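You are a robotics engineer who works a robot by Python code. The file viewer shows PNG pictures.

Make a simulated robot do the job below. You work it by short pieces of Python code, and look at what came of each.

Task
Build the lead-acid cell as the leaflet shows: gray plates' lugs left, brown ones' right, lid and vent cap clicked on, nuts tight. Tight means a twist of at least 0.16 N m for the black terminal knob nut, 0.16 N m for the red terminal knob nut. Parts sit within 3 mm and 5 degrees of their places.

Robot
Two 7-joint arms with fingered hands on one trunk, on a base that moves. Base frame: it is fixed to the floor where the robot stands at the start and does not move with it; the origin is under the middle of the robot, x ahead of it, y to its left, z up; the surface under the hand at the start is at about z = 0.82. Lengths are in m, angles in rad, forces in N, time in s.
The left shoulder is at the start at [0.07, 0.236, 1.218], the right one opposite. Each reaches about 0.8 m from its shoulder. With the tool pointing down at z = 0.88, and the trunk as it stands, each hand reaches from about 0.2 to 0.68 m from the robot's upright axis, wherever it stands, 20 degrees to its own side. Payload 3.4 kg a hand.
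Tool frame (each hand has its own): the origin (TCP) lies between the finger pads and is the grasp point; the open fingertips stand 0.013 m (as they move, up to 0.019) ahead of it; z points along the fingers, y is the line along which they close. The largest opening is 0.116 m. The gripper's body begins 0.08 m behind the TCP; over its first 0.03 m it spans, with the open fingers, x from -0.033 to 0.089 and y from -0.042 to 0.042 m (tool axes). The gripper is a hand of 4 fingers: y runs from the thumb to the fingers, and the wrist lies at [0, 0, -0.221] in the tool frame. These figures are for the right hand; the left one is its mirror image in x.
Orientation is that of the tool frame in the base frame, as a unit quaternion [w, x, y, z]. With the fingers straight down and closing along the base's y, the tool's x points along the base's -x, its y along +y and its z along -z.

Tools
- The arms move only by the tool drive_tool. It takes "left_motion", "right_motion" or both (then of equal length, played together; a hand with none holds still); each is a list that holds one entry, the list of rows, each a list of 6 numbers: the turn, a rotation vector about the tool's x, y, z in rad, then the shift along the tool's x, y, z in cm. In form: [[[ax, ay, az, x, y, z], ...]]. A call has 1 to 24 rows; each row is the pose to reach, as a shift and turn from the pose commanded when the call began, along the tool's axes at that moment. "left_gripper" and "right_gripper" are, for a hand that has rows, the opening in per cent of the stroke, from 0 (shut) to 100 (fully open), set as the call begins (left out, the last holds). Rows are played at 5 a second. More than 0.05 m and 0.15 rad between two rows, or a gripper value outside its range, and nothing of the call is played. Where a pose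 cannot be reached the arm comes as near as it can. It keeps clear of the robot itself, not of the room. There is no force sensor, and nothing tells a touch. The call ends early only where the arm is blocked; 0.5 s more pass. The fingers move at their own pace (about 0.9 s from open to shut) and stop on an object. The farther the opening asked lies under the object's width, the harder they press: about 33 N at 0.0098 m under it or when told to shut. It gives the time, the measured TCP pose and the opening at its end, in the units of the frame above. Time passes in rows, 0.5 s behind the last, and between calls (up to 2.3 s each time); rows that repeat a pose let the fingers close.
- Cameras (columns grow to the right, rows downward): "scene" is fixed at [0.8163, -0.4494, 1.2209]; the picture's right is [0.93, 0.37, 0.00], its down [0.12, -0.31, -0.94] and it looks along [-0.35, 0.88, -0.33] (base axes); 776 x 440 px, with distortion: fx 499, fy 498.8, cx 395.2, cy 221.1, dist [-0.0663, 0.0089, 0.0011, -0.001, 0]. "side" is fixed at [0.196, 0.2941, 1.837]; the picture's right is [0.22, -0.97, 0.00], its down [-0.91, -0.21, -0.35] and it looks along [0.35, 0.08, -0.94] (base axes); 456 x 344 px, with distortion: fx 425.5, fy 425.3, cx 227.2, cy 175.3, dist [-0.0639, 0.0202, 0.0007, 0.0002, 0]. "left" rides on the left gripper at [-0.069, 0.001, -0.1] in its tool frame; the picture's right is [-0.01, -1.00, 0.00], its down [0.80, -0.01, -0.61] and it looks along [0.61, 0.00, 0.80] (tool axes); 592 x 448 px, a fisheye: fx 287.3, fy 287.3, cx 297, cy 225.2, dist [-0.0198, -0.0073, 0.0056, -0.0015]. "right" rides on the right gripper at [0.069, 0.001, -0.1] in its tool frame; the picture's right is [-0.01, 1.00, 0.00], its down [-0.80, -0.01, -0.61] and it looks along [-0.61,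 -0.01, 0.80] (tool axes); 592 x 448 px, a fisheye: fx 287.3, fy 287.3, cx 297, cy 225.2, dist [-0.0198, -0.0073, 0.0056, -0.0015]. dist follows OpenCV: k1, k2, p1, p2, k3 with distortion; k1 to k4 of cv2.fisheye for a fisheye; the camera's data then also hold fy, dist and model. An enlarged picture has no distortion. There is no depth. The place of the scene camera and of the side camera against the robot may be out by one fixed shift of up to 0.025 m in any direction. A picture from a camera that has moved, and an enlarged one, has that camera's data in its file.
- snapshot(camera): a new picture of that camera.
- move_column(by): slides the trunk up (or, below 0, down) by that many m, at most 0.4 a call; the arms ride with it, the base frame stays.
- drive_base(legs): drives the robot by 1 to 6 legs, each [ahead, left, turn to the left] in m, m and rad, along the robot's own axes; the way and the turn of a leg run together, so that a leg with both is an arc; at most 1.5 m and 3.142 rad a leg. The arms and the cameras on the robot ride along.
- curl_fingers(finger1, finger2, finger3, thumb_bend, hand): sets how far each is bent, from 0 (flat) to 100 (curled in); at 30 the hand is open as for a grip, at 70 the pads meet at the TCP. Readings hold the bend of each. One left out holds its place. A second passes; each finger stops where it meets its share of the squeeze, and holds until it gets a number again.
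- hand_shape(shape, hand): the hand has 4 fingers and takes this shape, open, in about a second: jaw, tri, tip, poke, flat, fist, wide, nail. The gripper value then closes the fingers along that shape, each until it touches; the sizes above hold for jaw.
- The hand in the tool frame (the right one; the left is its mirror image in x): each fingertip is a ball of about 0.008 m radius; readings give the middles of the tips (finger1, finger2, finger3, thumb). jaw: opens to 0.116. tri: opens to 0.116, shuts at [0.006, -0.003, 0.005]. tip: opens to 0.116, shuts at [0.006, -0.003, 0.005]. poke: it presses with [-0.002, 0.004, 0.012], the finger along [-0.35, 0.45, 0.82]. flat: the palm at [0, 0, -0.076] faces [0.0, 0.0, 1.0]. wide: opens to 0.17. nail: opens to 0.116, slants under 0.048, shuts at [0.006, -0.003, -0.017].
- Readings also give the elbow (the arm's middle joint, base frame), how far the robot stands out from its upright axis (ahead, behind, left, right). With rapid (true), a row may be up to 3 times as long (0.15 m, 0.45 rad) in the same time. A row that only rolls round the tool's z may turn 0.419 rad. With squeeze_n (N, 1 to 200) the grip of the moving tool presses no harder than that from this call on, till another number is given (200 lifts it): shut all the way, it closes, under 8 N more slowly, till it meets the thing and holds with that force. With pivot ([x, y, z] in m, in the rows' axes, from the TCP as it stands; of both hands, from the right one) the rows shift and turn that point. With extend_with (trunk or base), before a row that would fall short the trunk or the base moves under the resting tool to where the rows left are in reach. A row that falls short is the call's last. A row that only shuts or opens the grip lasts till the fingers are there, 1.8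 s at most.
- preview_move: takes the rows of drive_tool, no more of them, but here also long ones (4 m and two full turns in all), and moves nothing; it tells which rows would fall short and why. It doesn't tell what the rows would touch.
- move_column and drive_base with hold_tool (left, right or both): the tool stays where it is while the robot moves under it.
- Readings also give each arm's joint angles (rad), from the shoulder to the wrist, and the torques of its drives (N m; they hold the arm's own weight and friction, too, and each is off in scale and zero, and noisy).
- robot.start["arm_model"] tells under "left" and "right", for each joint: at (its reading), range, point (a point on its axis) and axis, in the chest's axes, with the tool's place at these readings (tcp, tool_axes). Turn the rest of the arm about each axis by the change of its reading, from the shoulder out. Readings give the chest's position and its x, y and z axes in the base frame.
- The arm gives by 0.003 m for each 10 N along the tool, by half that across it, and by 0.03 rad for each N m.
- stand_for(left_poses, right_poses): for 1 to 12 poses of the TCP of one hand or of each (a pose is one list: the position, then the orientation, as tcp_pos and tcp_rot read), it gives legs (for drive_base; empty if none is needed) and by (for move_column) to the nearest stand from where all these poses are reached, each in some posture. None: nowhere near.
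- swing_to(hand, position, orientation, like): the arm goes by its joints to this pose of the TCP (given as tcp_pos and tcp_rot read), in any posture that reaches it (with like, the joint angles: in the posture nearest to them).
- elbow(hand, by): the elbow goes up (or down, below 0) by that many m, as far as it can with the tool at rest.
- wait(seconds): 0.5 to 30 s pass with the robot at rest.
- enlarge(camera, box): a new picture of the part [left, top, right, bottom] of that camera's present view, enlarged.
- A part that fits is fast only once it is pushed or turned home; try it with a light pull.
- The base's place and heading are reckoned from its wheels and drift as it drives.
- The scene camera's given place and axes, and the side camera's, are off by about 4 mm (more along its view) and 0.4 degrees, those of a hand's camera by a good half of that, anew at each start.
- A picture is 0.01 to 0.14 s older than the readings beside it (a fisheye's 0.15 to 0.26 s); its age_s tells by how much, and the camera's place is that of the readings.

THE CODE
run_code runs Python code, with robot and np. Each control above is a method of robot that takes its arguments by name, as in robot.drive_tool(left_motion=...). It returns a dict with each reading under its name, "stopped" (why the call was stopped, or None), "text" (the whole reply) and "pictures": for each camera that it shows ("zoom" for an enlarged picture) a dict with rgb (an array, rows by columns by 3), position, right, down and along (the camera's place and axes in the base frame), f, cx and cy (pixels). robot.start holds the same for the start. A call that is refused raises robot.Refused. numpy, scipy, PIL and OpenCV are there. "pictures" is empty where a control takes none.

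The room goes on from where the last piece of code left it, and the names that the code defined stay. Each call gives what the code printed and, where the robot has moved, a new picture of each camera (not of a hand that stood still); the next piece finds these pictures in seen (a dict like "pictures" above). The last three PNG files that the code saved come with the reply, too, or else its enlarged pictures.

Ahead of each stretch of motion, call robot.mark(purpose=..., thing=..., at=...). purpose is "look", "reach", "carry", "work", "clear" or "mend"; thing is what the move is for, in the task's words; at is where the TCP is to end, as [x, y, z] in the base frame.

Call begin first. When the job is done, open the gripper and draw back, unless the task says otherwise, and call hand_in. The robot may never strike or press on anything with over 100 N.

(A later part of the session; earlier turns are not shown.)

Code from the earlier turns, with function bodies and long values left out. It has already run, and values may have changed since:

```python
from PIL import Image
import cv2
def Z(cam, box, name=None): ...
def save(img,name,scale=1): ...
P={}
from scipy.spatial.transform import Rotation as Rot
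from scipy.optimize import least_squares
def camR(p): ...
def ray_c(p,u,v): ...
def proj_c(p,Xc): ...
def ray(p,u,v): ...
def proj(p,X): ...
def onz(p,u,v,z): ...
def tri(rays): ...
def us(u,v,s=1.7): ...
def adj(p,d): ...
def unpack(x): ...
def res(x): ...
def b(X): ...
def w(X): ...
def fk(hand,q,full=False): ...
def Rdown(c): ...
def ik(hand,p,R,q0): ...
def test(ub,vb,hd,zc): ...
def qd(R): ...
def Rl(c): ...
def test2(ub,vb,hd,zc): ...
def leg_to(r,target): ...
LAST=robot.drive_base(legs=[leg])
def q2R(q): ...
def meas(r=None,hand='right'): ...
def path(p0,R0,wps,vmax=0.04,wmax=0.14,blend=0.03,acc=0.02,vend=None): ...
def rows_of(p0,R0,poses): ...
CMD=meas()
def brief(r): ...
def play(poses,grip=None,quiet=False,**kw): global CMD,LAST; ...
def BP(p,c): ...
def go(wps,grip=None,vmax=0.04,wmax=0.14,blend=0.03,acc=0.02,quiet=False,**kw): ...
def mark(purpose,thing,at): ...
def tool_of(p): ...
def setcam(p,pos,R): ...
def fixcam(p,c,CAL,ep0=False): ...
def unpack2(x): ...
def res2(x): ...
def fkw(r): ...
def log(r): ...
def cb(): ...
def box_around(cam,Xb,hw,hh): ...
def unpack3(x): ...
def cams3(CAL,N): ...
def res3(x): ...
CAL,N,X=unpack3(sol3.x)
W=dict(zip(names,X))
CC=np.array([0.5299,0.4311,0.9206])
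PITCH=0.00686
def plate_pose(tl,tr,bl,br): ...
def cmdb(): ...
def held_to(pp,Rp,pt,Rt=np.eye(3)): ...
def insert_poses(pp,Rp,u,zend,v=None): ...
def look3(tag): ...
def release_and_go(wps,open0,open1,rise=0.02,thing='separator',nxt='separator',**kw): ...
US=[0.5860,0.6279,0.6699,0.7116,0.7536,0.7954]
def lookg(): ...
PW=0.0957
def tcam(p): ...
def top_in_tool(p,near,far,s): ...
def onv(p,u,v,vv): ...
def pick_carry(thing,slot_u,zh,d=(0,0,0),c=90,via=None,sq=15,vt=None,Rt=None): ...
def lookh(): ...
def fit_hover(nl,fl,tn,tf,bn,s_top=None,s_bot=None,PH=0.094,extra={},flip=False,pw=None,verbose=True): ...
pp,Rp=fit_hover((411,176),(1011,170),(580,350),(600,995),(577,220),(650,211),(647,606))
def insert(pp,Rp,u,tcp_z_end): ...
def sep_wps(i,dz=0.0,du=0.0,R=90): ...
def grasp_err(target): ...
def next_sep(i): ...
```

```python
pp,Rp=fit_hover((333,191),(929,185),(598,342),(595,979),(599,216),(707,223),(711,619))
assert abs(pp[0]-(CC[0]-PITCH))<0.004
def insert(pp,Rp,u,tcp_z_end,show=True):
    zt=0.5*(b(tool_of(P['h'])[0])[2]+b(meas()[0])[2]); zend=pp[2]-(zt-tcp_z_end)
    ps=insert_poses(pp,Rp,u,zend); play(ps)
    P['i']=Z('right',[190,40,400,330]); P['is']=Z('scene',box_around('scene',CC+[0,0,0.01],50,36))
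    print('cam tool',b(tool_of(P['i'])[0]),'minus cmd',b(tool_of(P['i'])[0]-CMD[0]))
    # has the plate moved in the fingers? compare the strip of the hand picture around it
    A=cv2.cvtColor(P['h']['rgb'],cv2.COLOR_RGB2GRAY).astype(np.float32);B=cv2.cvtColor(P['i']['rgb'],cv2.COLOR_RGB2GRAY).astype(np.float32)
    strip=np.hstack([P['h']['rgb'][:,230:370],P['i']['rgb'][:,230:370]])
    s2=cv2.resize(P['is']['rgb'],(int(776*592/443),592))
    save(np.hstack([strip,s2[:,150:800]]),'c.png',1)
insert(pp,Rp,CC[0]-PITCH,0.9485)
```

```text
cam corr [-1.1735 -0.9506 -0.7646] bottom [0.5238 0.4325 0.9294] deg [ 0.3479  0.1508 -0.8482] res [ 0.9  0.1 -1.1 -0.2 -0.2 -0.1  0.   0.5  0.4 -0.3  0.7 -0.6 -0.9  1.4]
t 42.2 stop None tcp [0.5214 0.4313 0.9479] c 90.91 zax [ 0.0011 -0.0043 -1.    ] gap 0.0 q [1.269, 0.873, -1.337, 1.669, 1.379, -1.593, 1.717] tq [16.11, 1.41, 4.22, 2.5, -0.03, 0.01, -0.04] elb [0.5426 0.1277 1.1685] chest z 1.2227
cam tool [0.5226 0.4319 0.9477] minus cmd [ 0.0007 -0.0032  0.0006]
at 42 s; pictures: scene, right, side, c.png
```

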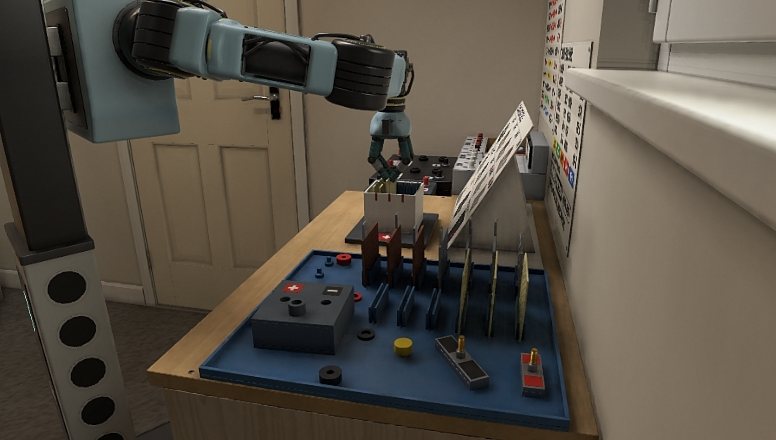

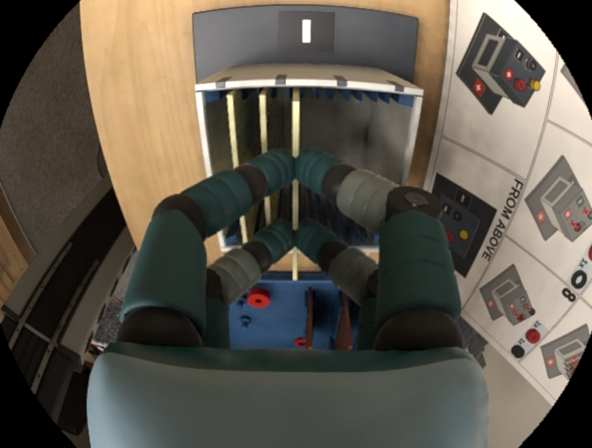

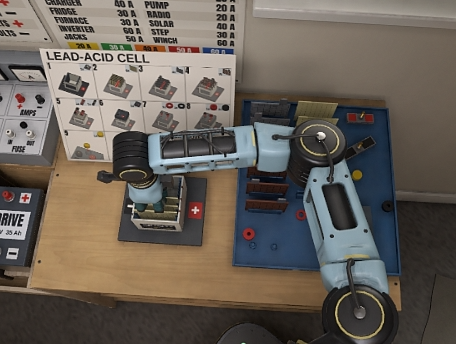

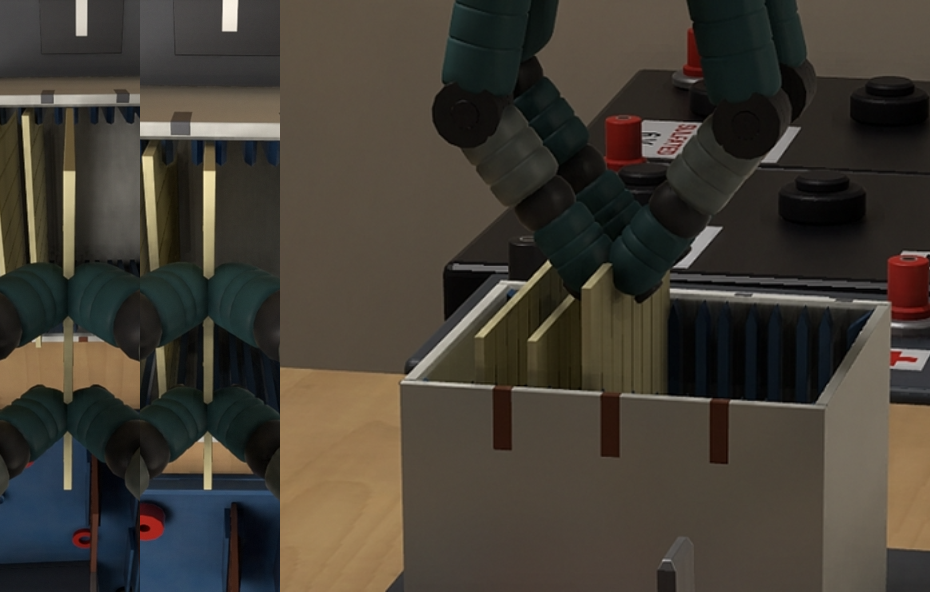

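```python
def next_sep(i):
    release_and_go(sep_wps(i),10,10)
    e=grasp_err([US[i],0.0720,0.9182]); assert np.abs(e).max()<0.0035
    pick_carry('separator',CC[0]+(2*i-5)*PITCH+0.001,1.024,vt=CC[1]+0.0042); lookh()
def lookh():
    P['h']=Z('right',[190,40,400,330]); P['hs']=Z('scene',box_around('scene',CC+[0,0,0.04],60,50))
    print('cam tool',b(tool_of(P['h'])[0]),'minus cmd',b(tool_of(P['h'])[0]-CMD[0]),LAST['right_fingertips'])
    im=np.array(Image.fromarray(P['h']['rgb']).resize((1184,1184),Image.LANCZOS))[:1060]
    Image.fromarray(im).save('a.png')
    im=np.array(Image.fromarray(P['hs']['rgb']).resize((1552,886),Image.LANCZOS))[:720,:1100]
    Image.fromarray(im).save('b.png')
next_sep(3)
```

```text
t 47.4 stop None tcp [0.712  0.0749 0.9183] c 90.1 zax [-0.0028  0.0002 -1.    ] gap 0.0107 q [1.068, 1.815, -1.431, 1.611, 1.681, -1.216, 0.745] tq [4.65, 5.02, 4.25, 0.29, 0.02, -0.16, -0.05] elb [ 0.4824 -0.1028  1.24  ] chest z 1.2208
grasp err mm [ 0.3  1.9 -0.2]
t 52.4 stop None tcp [0.5373 0.4319 1.0236] c 90.1 zax [ 0.  0. -1.] gap 0.0 q [1.33, 0.869, -1.183, 1.642, 1.428, -1.78, 1.691] tq [16.19, 1.3, 4.31, 2.02, 0.03, 0.0, -0.09] elb [0.5436 0.1342 1.1862] chest z 1.2233
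cam tool [0.5383 0.4324 1.0242] minus cmd [ 0.0015 -0.0029  0.0002] [[0.0192, 0.0066, 0.0042], [-0.0189, 0.0075, 0.0041], [-0.0187, -0.0052, 0.0038], [0.0198, -0.0045, 0.0044]]
at 52 s; pictures: scene, right, side, a.png, b.png
```

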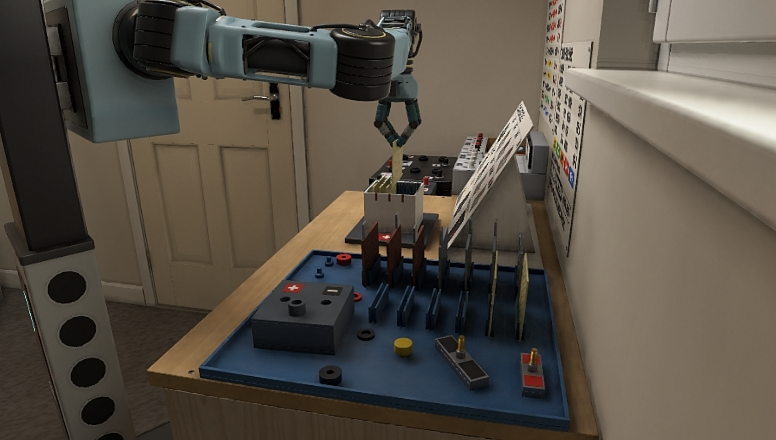

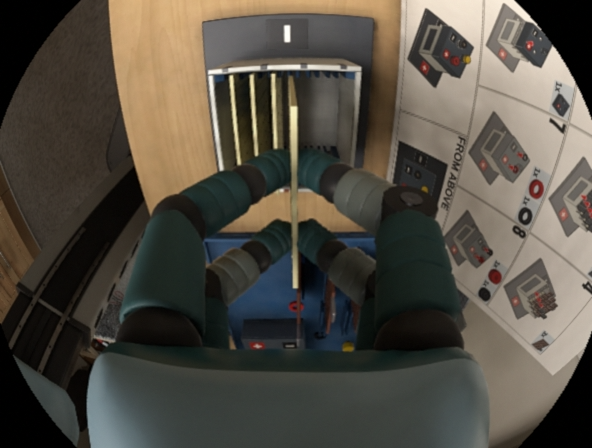

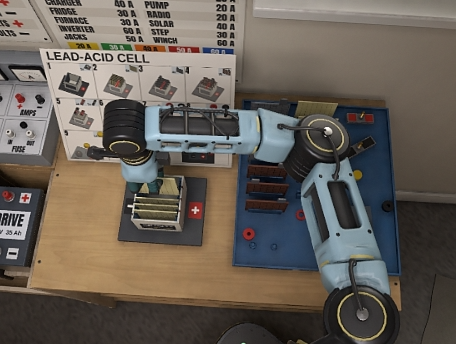

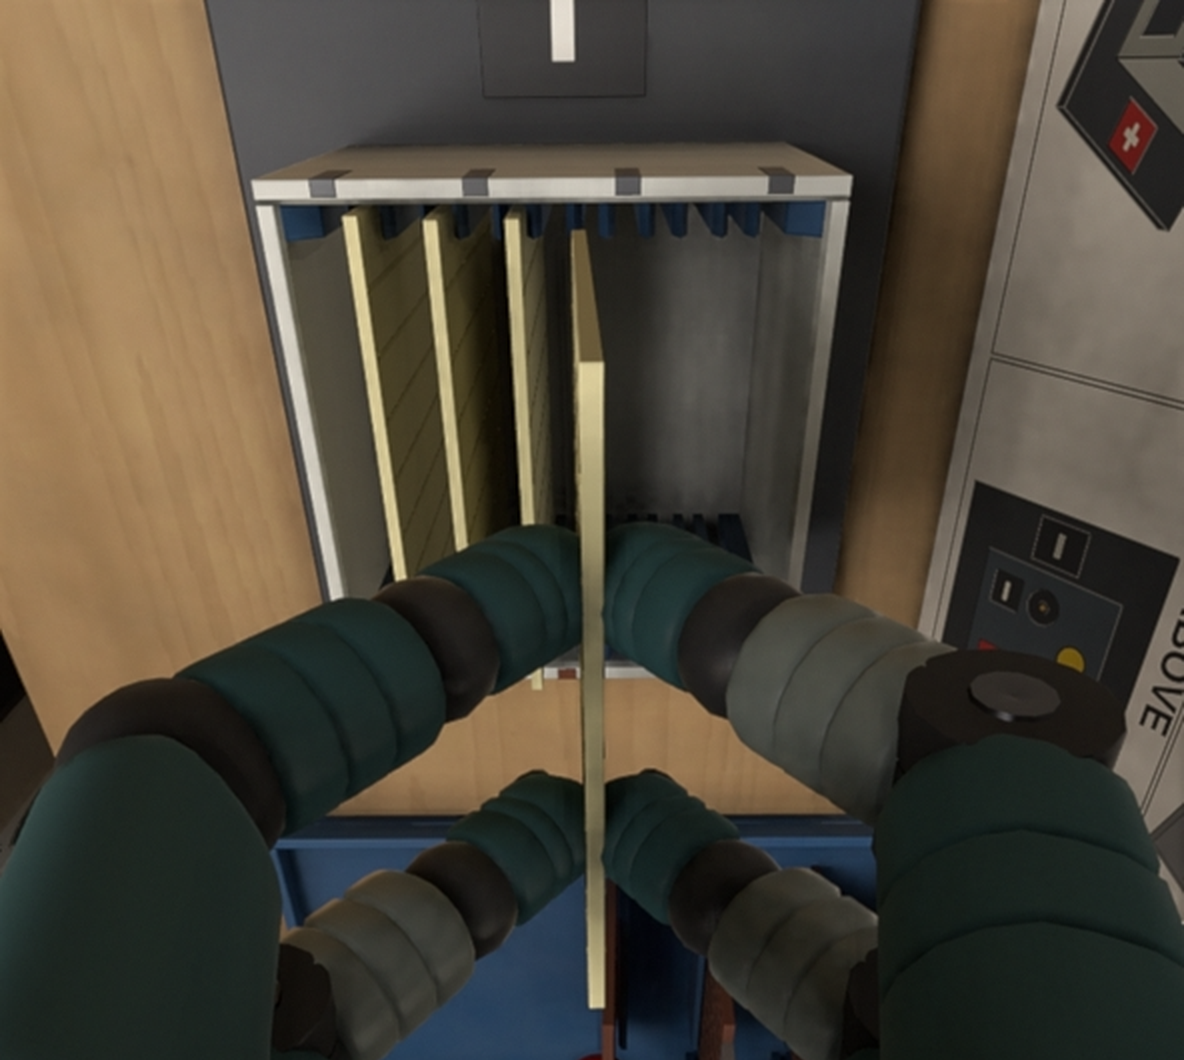

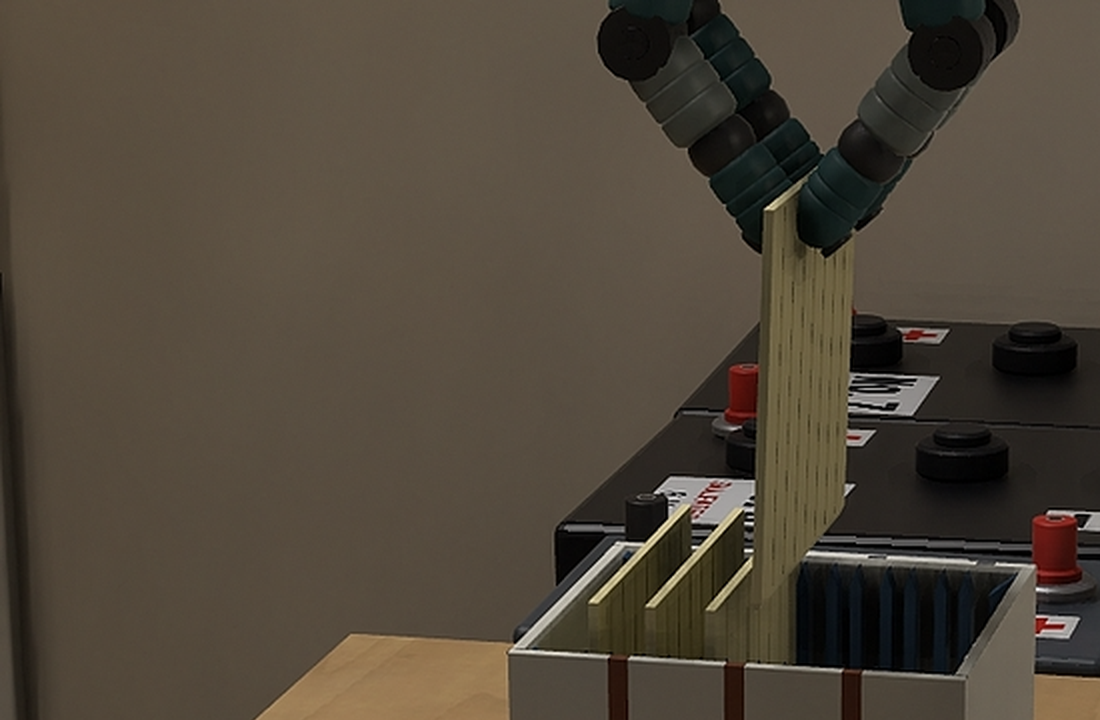

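```python
pp,Rp=fit_hover((251,181),(852,175),(592,362),(597,1008),(579,229),(769,210),(758,606))
assert abs(pp[0]-(CC[0]+PITCH))<0.005
insert(pp,Rp,CC[0]+PITCH,0.9485)
```

```text
cam corr [-0.6389 -1.5987 -0.9406] bottom [0.5353 0.4294 0.9334] deg [-0.1304  1.9059 -0.2396] res [ 0.6 -0.1 -0.8  0.2 -0.2  0.1  0.1  0.2  0.3 -0.4  0.6 -1.8 -0.8  2.2]
t 54.6 stop None tcp [0.5367 0.4344 0.9495] c 90.11 zax [ 0.0299  0.0018 -0.9995] gap 0.0 q [1.216, 0.867, -1.265, 1.649, 1.316, -1.614, 1.702] tq [15.47, 1.41, 4.2, 2.91, 0.3, 0.12, -0.01] elb [0.5416 0.1257 1.1637] chest z 1.2252
cam tool [0.5363 0.4329 0.9498] minus cmd [ 0.0012 -0.0039  0.0012]
at 55 s; pictures: scene, right, side, c.png
```

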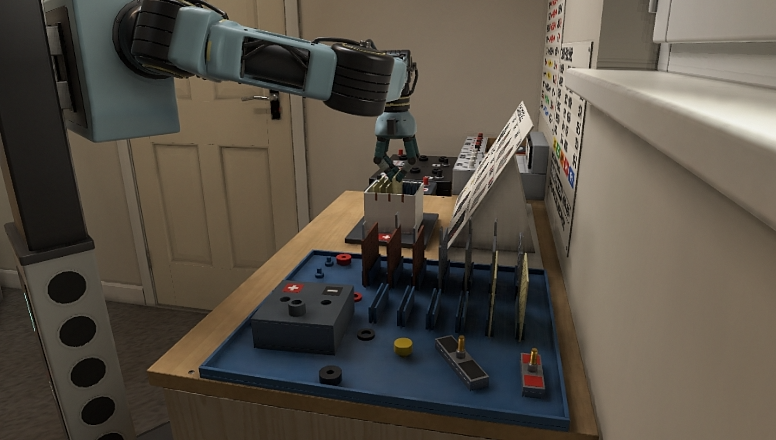

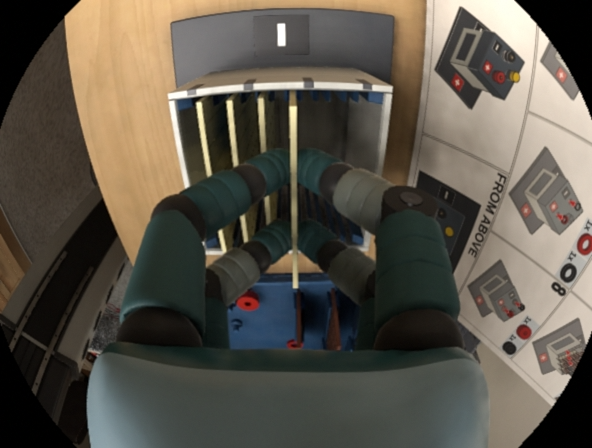

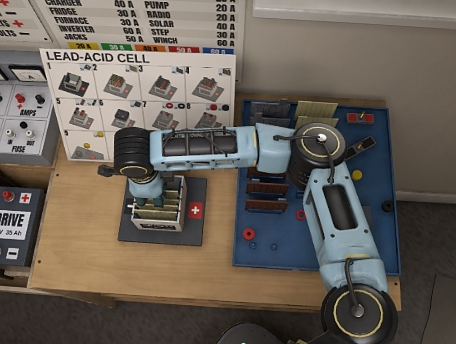

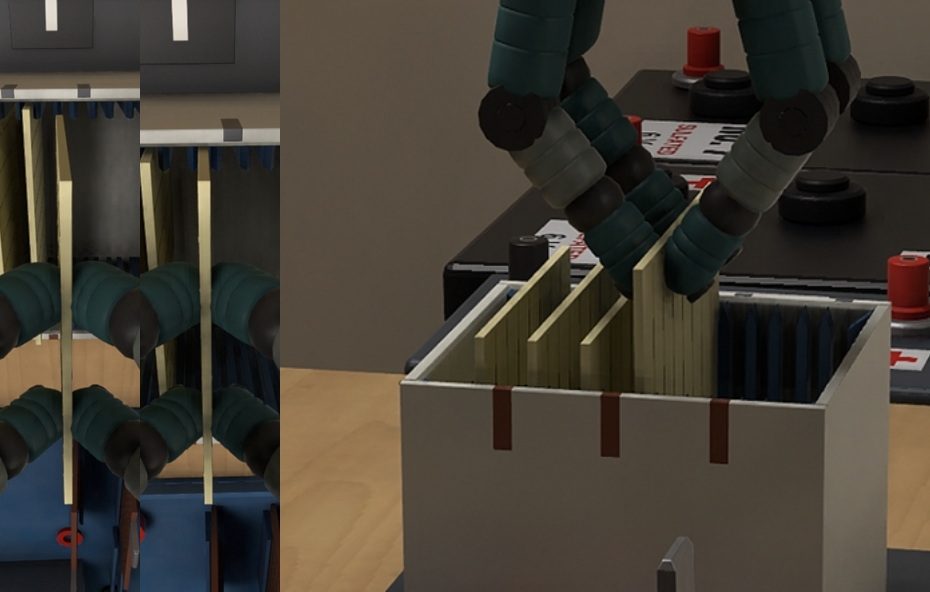

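```python
release_and_go(sep_wps(4,dz=0.0005),10,10)
e=grasp_err([US[4],0.0720,0.9187]); assert np.abs(e).max()<0.0035
P['sill5']=Z('scene',[420,20,660,200]); P['sill5d']=Z('side',[270,0,400,130]); R5=LAST
pick_carry('separator',CC[0]+3*PITCH+0.001,1.024,vt=CC[1]+0.0042); lookh()
save(np.hstack([P['sill5']['rgb'][:443],np.array(Image.fromarray(P['sill5d']['rgb']).resize((int(P['sill5d']['rgb'].shape[1]*443/P['sill5d']['rgb'].shape[0]),443)))]),'c.png')
print(P['sill5']['rgb'].shape,P['sill5d']['rgb'].shape)
```

```text
t 59.6 stop None tcp [0.753  0.0718 0.9194] c 89.94 zax [ 0.  0. -1.] gap 0.0126 q [0.983, 1.696, -1.319, 1.381, 1.707, -1.258, 0.634] tq [6.76, 5.61, 4.05, 0.3, -0.05, -0.14, -0.07] elb [ 0.4996 -0.0761  1.2307] chest z 1.2192
grasp err mm [-0.1 -0.7  0.2]
t 64.7 stop None tcp [0.5487 0.4333 1.0244] c 89.94 zax [ 0.0002  0.0028 -1.    ] gap 0.0 q [1.304, 0.859, -1.143, 1.599, 1.398, -1.792, 1.646] tq [17.31, 1.37, 4.48, 2.11, 0.17, -0.2, -0.09] elb [0.546  0.1303 1.1852] chest z 1.2248
cam tool [0.5517 0.4329 1.0233] minus cmd [ 0.0012 -0.0024 -0.0007] [[0.0192, 0.0057, 0.0041], [-0.0194, 0.0051, 0.0037], [-0.0187, -0.0069, 0.0041], [0.0186, -0.0065, 0.0029]]
(443, 776, 3) (347, 456, 3)
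at 65 s; pictures: scene, right, side, a.png, b.png, c.png
```

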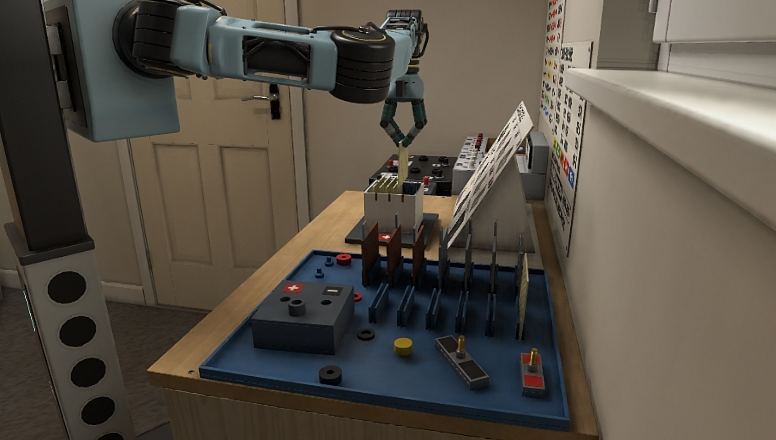

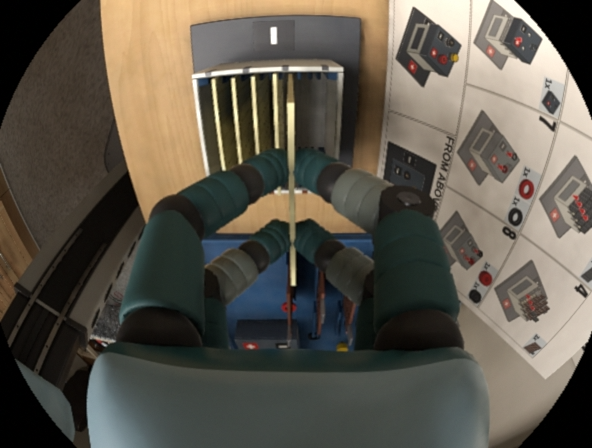

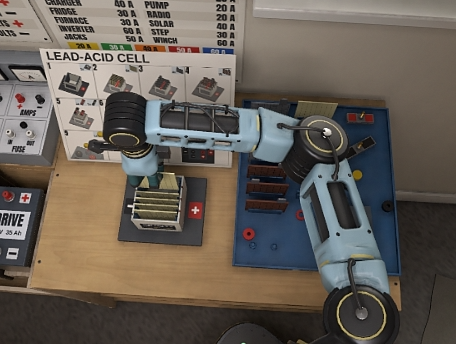

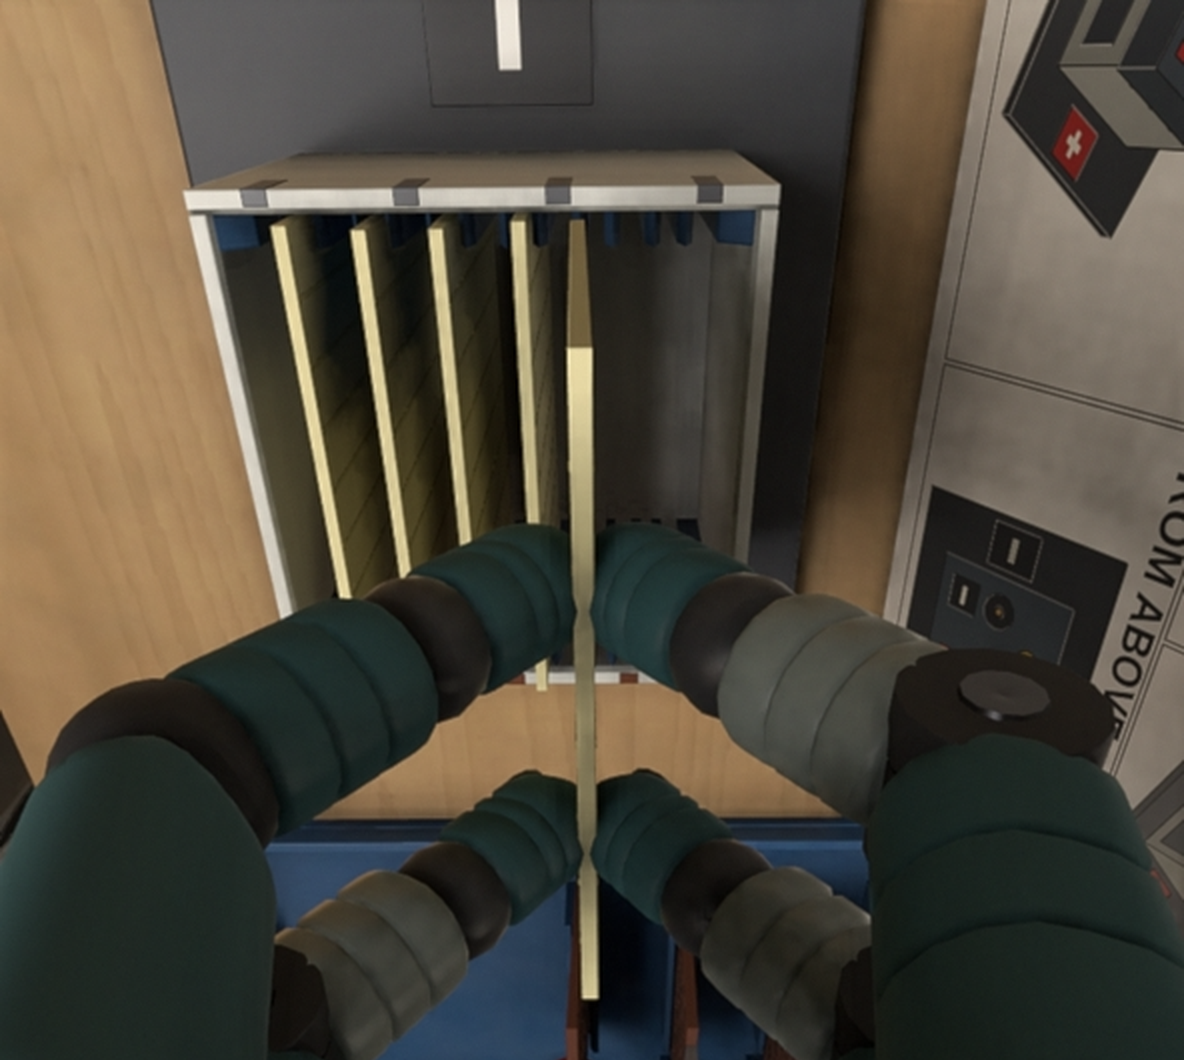

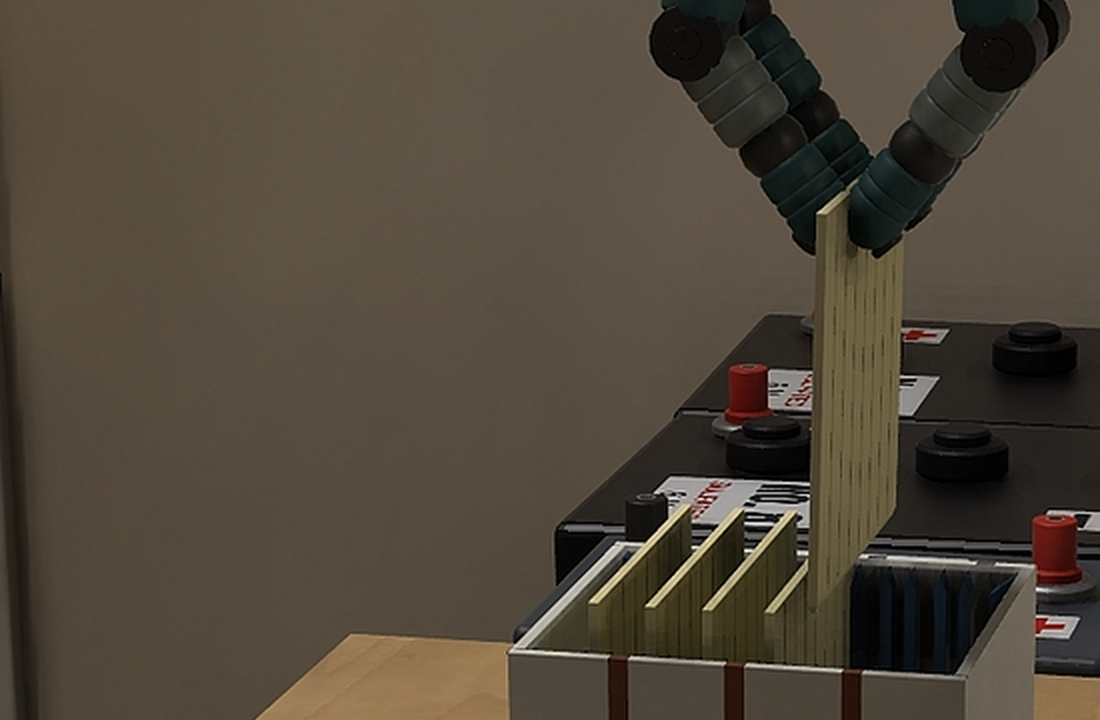

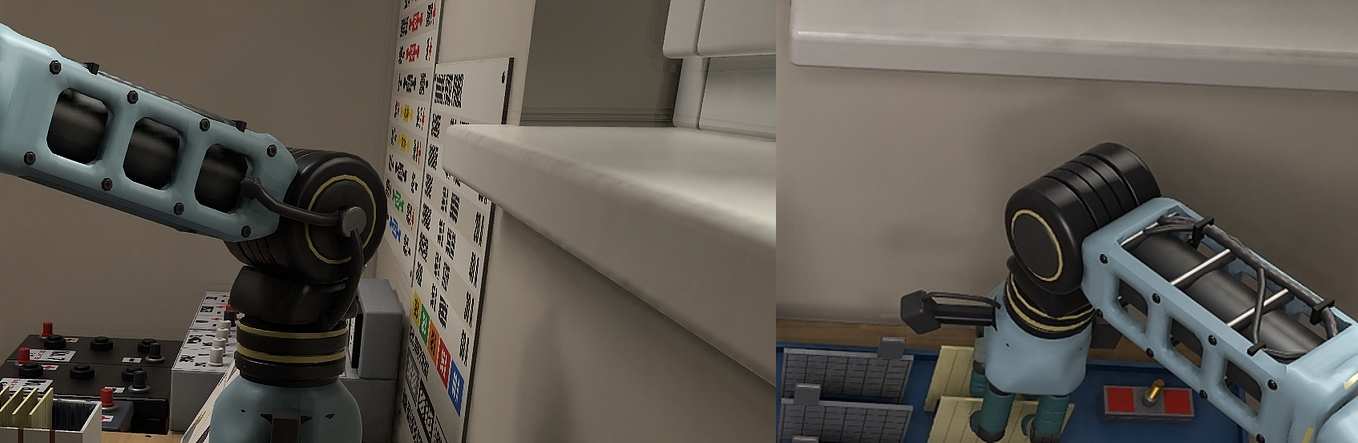

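```python
q=adj(P['sill5'],CAL['S'])
print('wrist',[onv(q,387,205,v) for v in (0.03,0.06)],'sill',onv(q,444,140,0.245))
qd_=adj(P['sill5d'],CAL['D']); s=443/347
print('wrist side',b(onz(qd_,*us(1115-776,142,s),1.15)),'sill side',b(onz(qd_,*us(1115-776,80,s),1.153)))
pp,Rp=fit_hover((183,190),(781,184),(580,347),(590,998),(577,220),(821,213),(812,611))
assert abs(pp[0]-(CC[0]+3*PITCH))<0.005
insert(pp,Rp,CC[0]+3*PITCH,0.9485)
```

```text
wrist [array([0.7931, 0.03  , 1.1487]), array([0.7952, 0.06  , 1.1458])] sill [0.8398 0.245  1.1697]
wrist side [0.7989 0.0548 1.15  ] sill side [0.8409 0.054  1.153 ]
cam corr [-1.2942 -0.7709 -0.0221] bottom [0.5477 0.4319 0.9324] deg [-0.0852  1.3722 -0.2151] res [ 0.7 -0.2 -0.7  0.2 -0.1 -0.  -0.1  0.4  0.2 -0.3  0.8 -1.  -0.5  1.7]
t 67.1 stop None tcp [0.5525 0.4302 0.9506] c 90.02 zax [ 0.0245  0.0051 -0.9997] gap 0.0 q [1.168, 0.873, -1.19, 1.611, 1.293, -1.637, 1.641] tq [15.03, 2.57, 3.76, 2.4, -0.02, -0.74, -0.02] elb [0.538  0.1241 1.1576] chest z 1.2248
cam tool [0.5523 0.4313 0.9499] minus cmd [ 0.0013 -0.0031  0.0012]
at 67 s; pictures: scene, right, side, c.png
```

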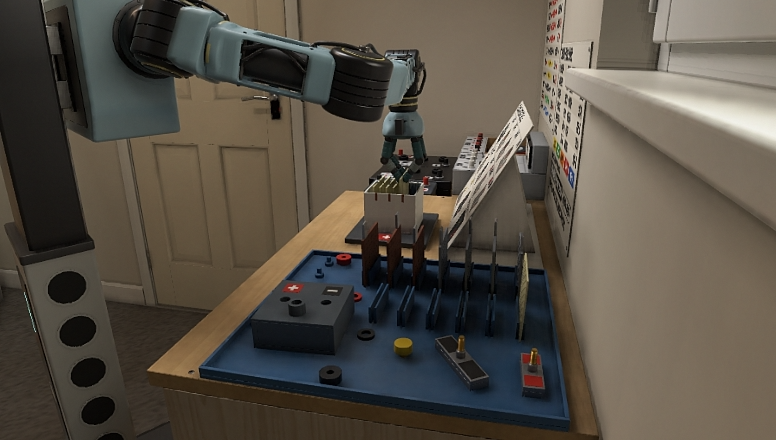

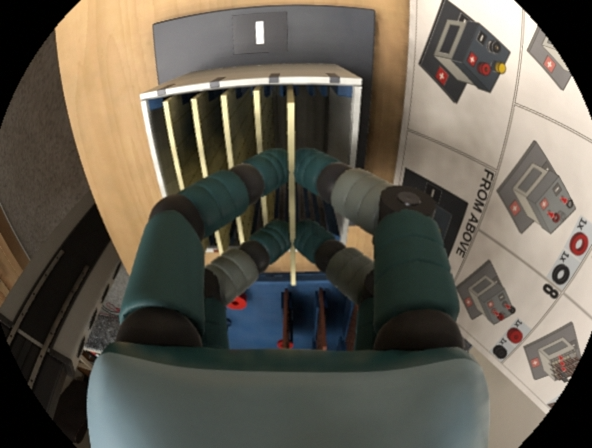

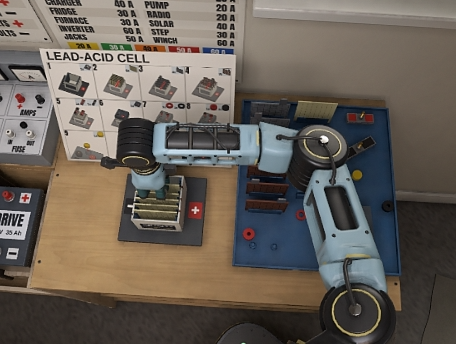

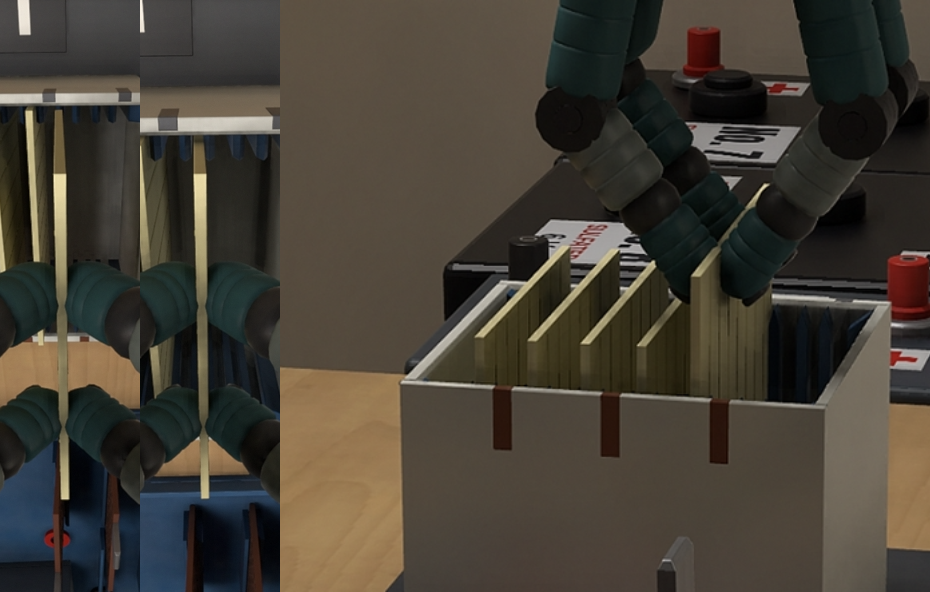

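```python
def lean(deg,c=90): return Rot.from_euler('y',-deg,degrees=True).as_matrix()@Rdown(c)
release_and_go(sep_wps(5,dz=0.0003,du=-0.0003,R=lean(4)),11,11)
e=grasp_err([US[5]-0.0003,0.0720,0.9185]); assert np.abs(e).max()<0.0035
P['sill6']=Z('scene',[440,40,660,340])
save(P['g']['rgb'],'a.png',1.5); save(P['sill6']['rgb'],'b.png',1.5)
```

```text
t 72.3 stop None tcp [0.7942 0.0729 0.9179] c 90.11 zax [ 0.0698  0.0043 -0.9976] gap 0.014 q [0.929, 1.604, -1.223, 1.21, 1.663, -1.239, 0.562] tq [7.84, 6.33, 3.83, 0.46, -0.12, -0.12, -0.02] elb [ 0.5138 -0.0634  1.219 ] chest z 1.2209
grasp err mm [-0.4  0.6 -0.5]
at 72 s; pictures: scene, right, side, a.png, b.png
```

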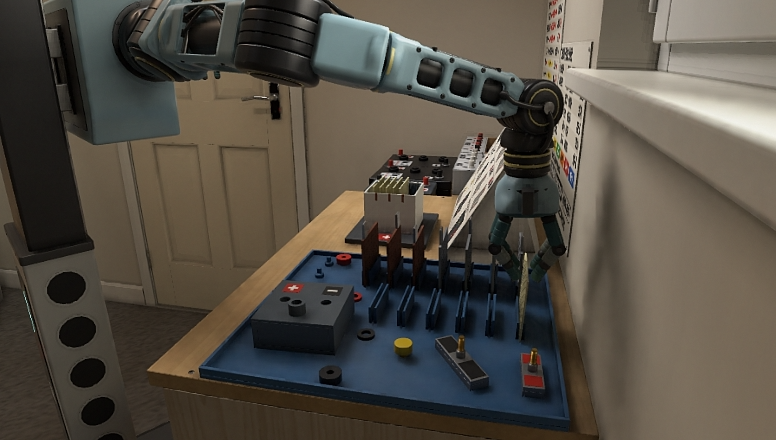

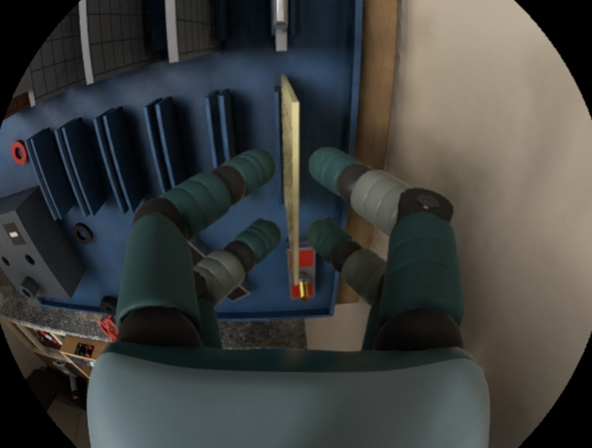

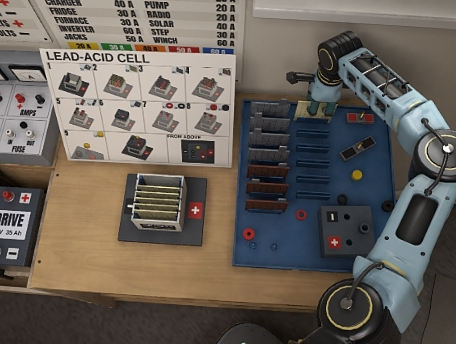

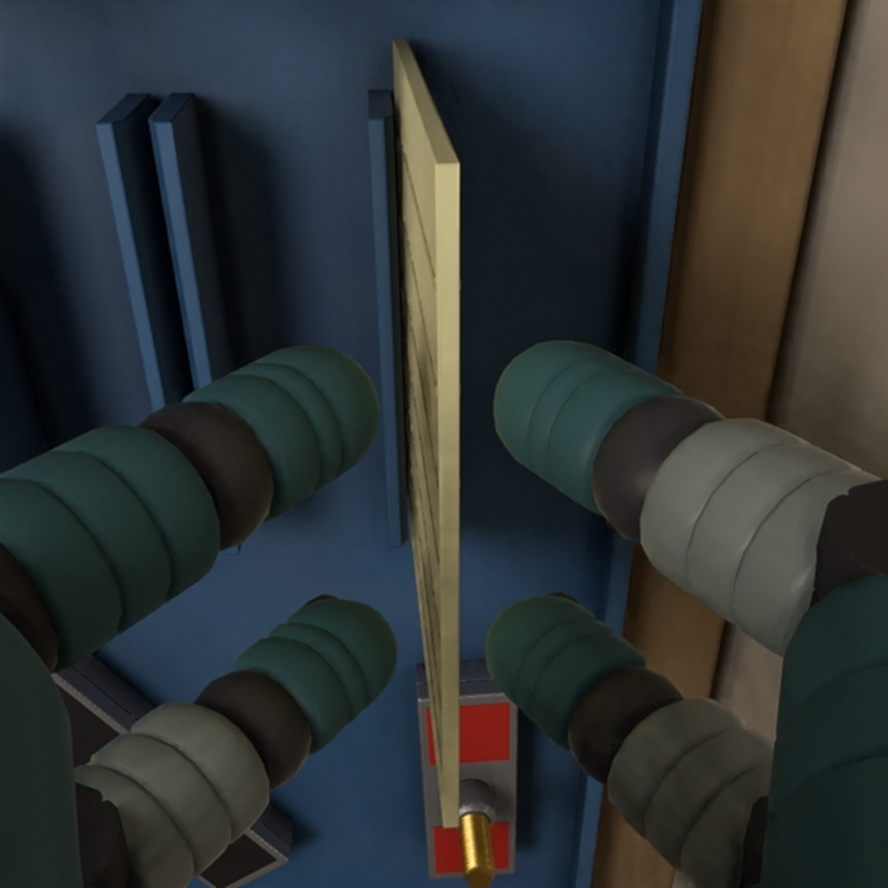

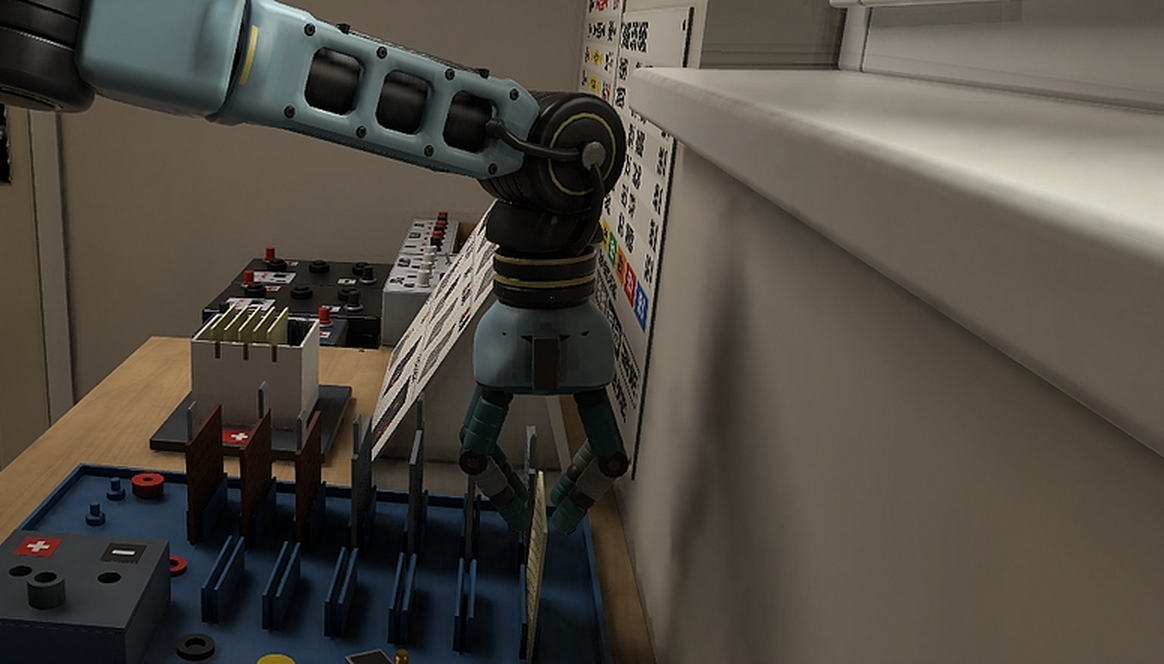

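```python
P['camd']=Z('side',[225,40,345,130])
p,R=cmdb()
pick_carry('separator',CC[0]+5*PITCH+0.001,1.024,vt=CC[1]+0.0042,via=[(p+[-0.001,0,0.056],R),([0.745,p[1],1.045],R),([0.62,0.29,1.045],90)]); lookh()
save(P['camd']['rgb'],'c.png',2)
```

```text
t 77.8 stop None tcp [0.5642 0.4334 1.024 ] c 90.1 zax [ 0.0015  0.0013 -1.    ] gap 0.0024 q [1.265, 0.841, -1.077, 1.555, 1.354, -1.822, 1.597] tq [16.36, 1.77, 4.16, 2.55, 0.04, 0.04, -0.1] elb [0.5413 0.1355 1.1717] chest z 1.2224
cam tool [0.5639 0.4336 1.0232] minus cmd [-0.0003 -0.0017 -0.0008] [[0.019, 0.0059, 0.0033], [-0.0189, 0.0067, 0.0042], [-0.0191, -0.0075, 0.005], [0.0186, -0.0077, 0.0034]]
at 78 s; pictures: scene, right, side, a.png, b.png, c.png
```

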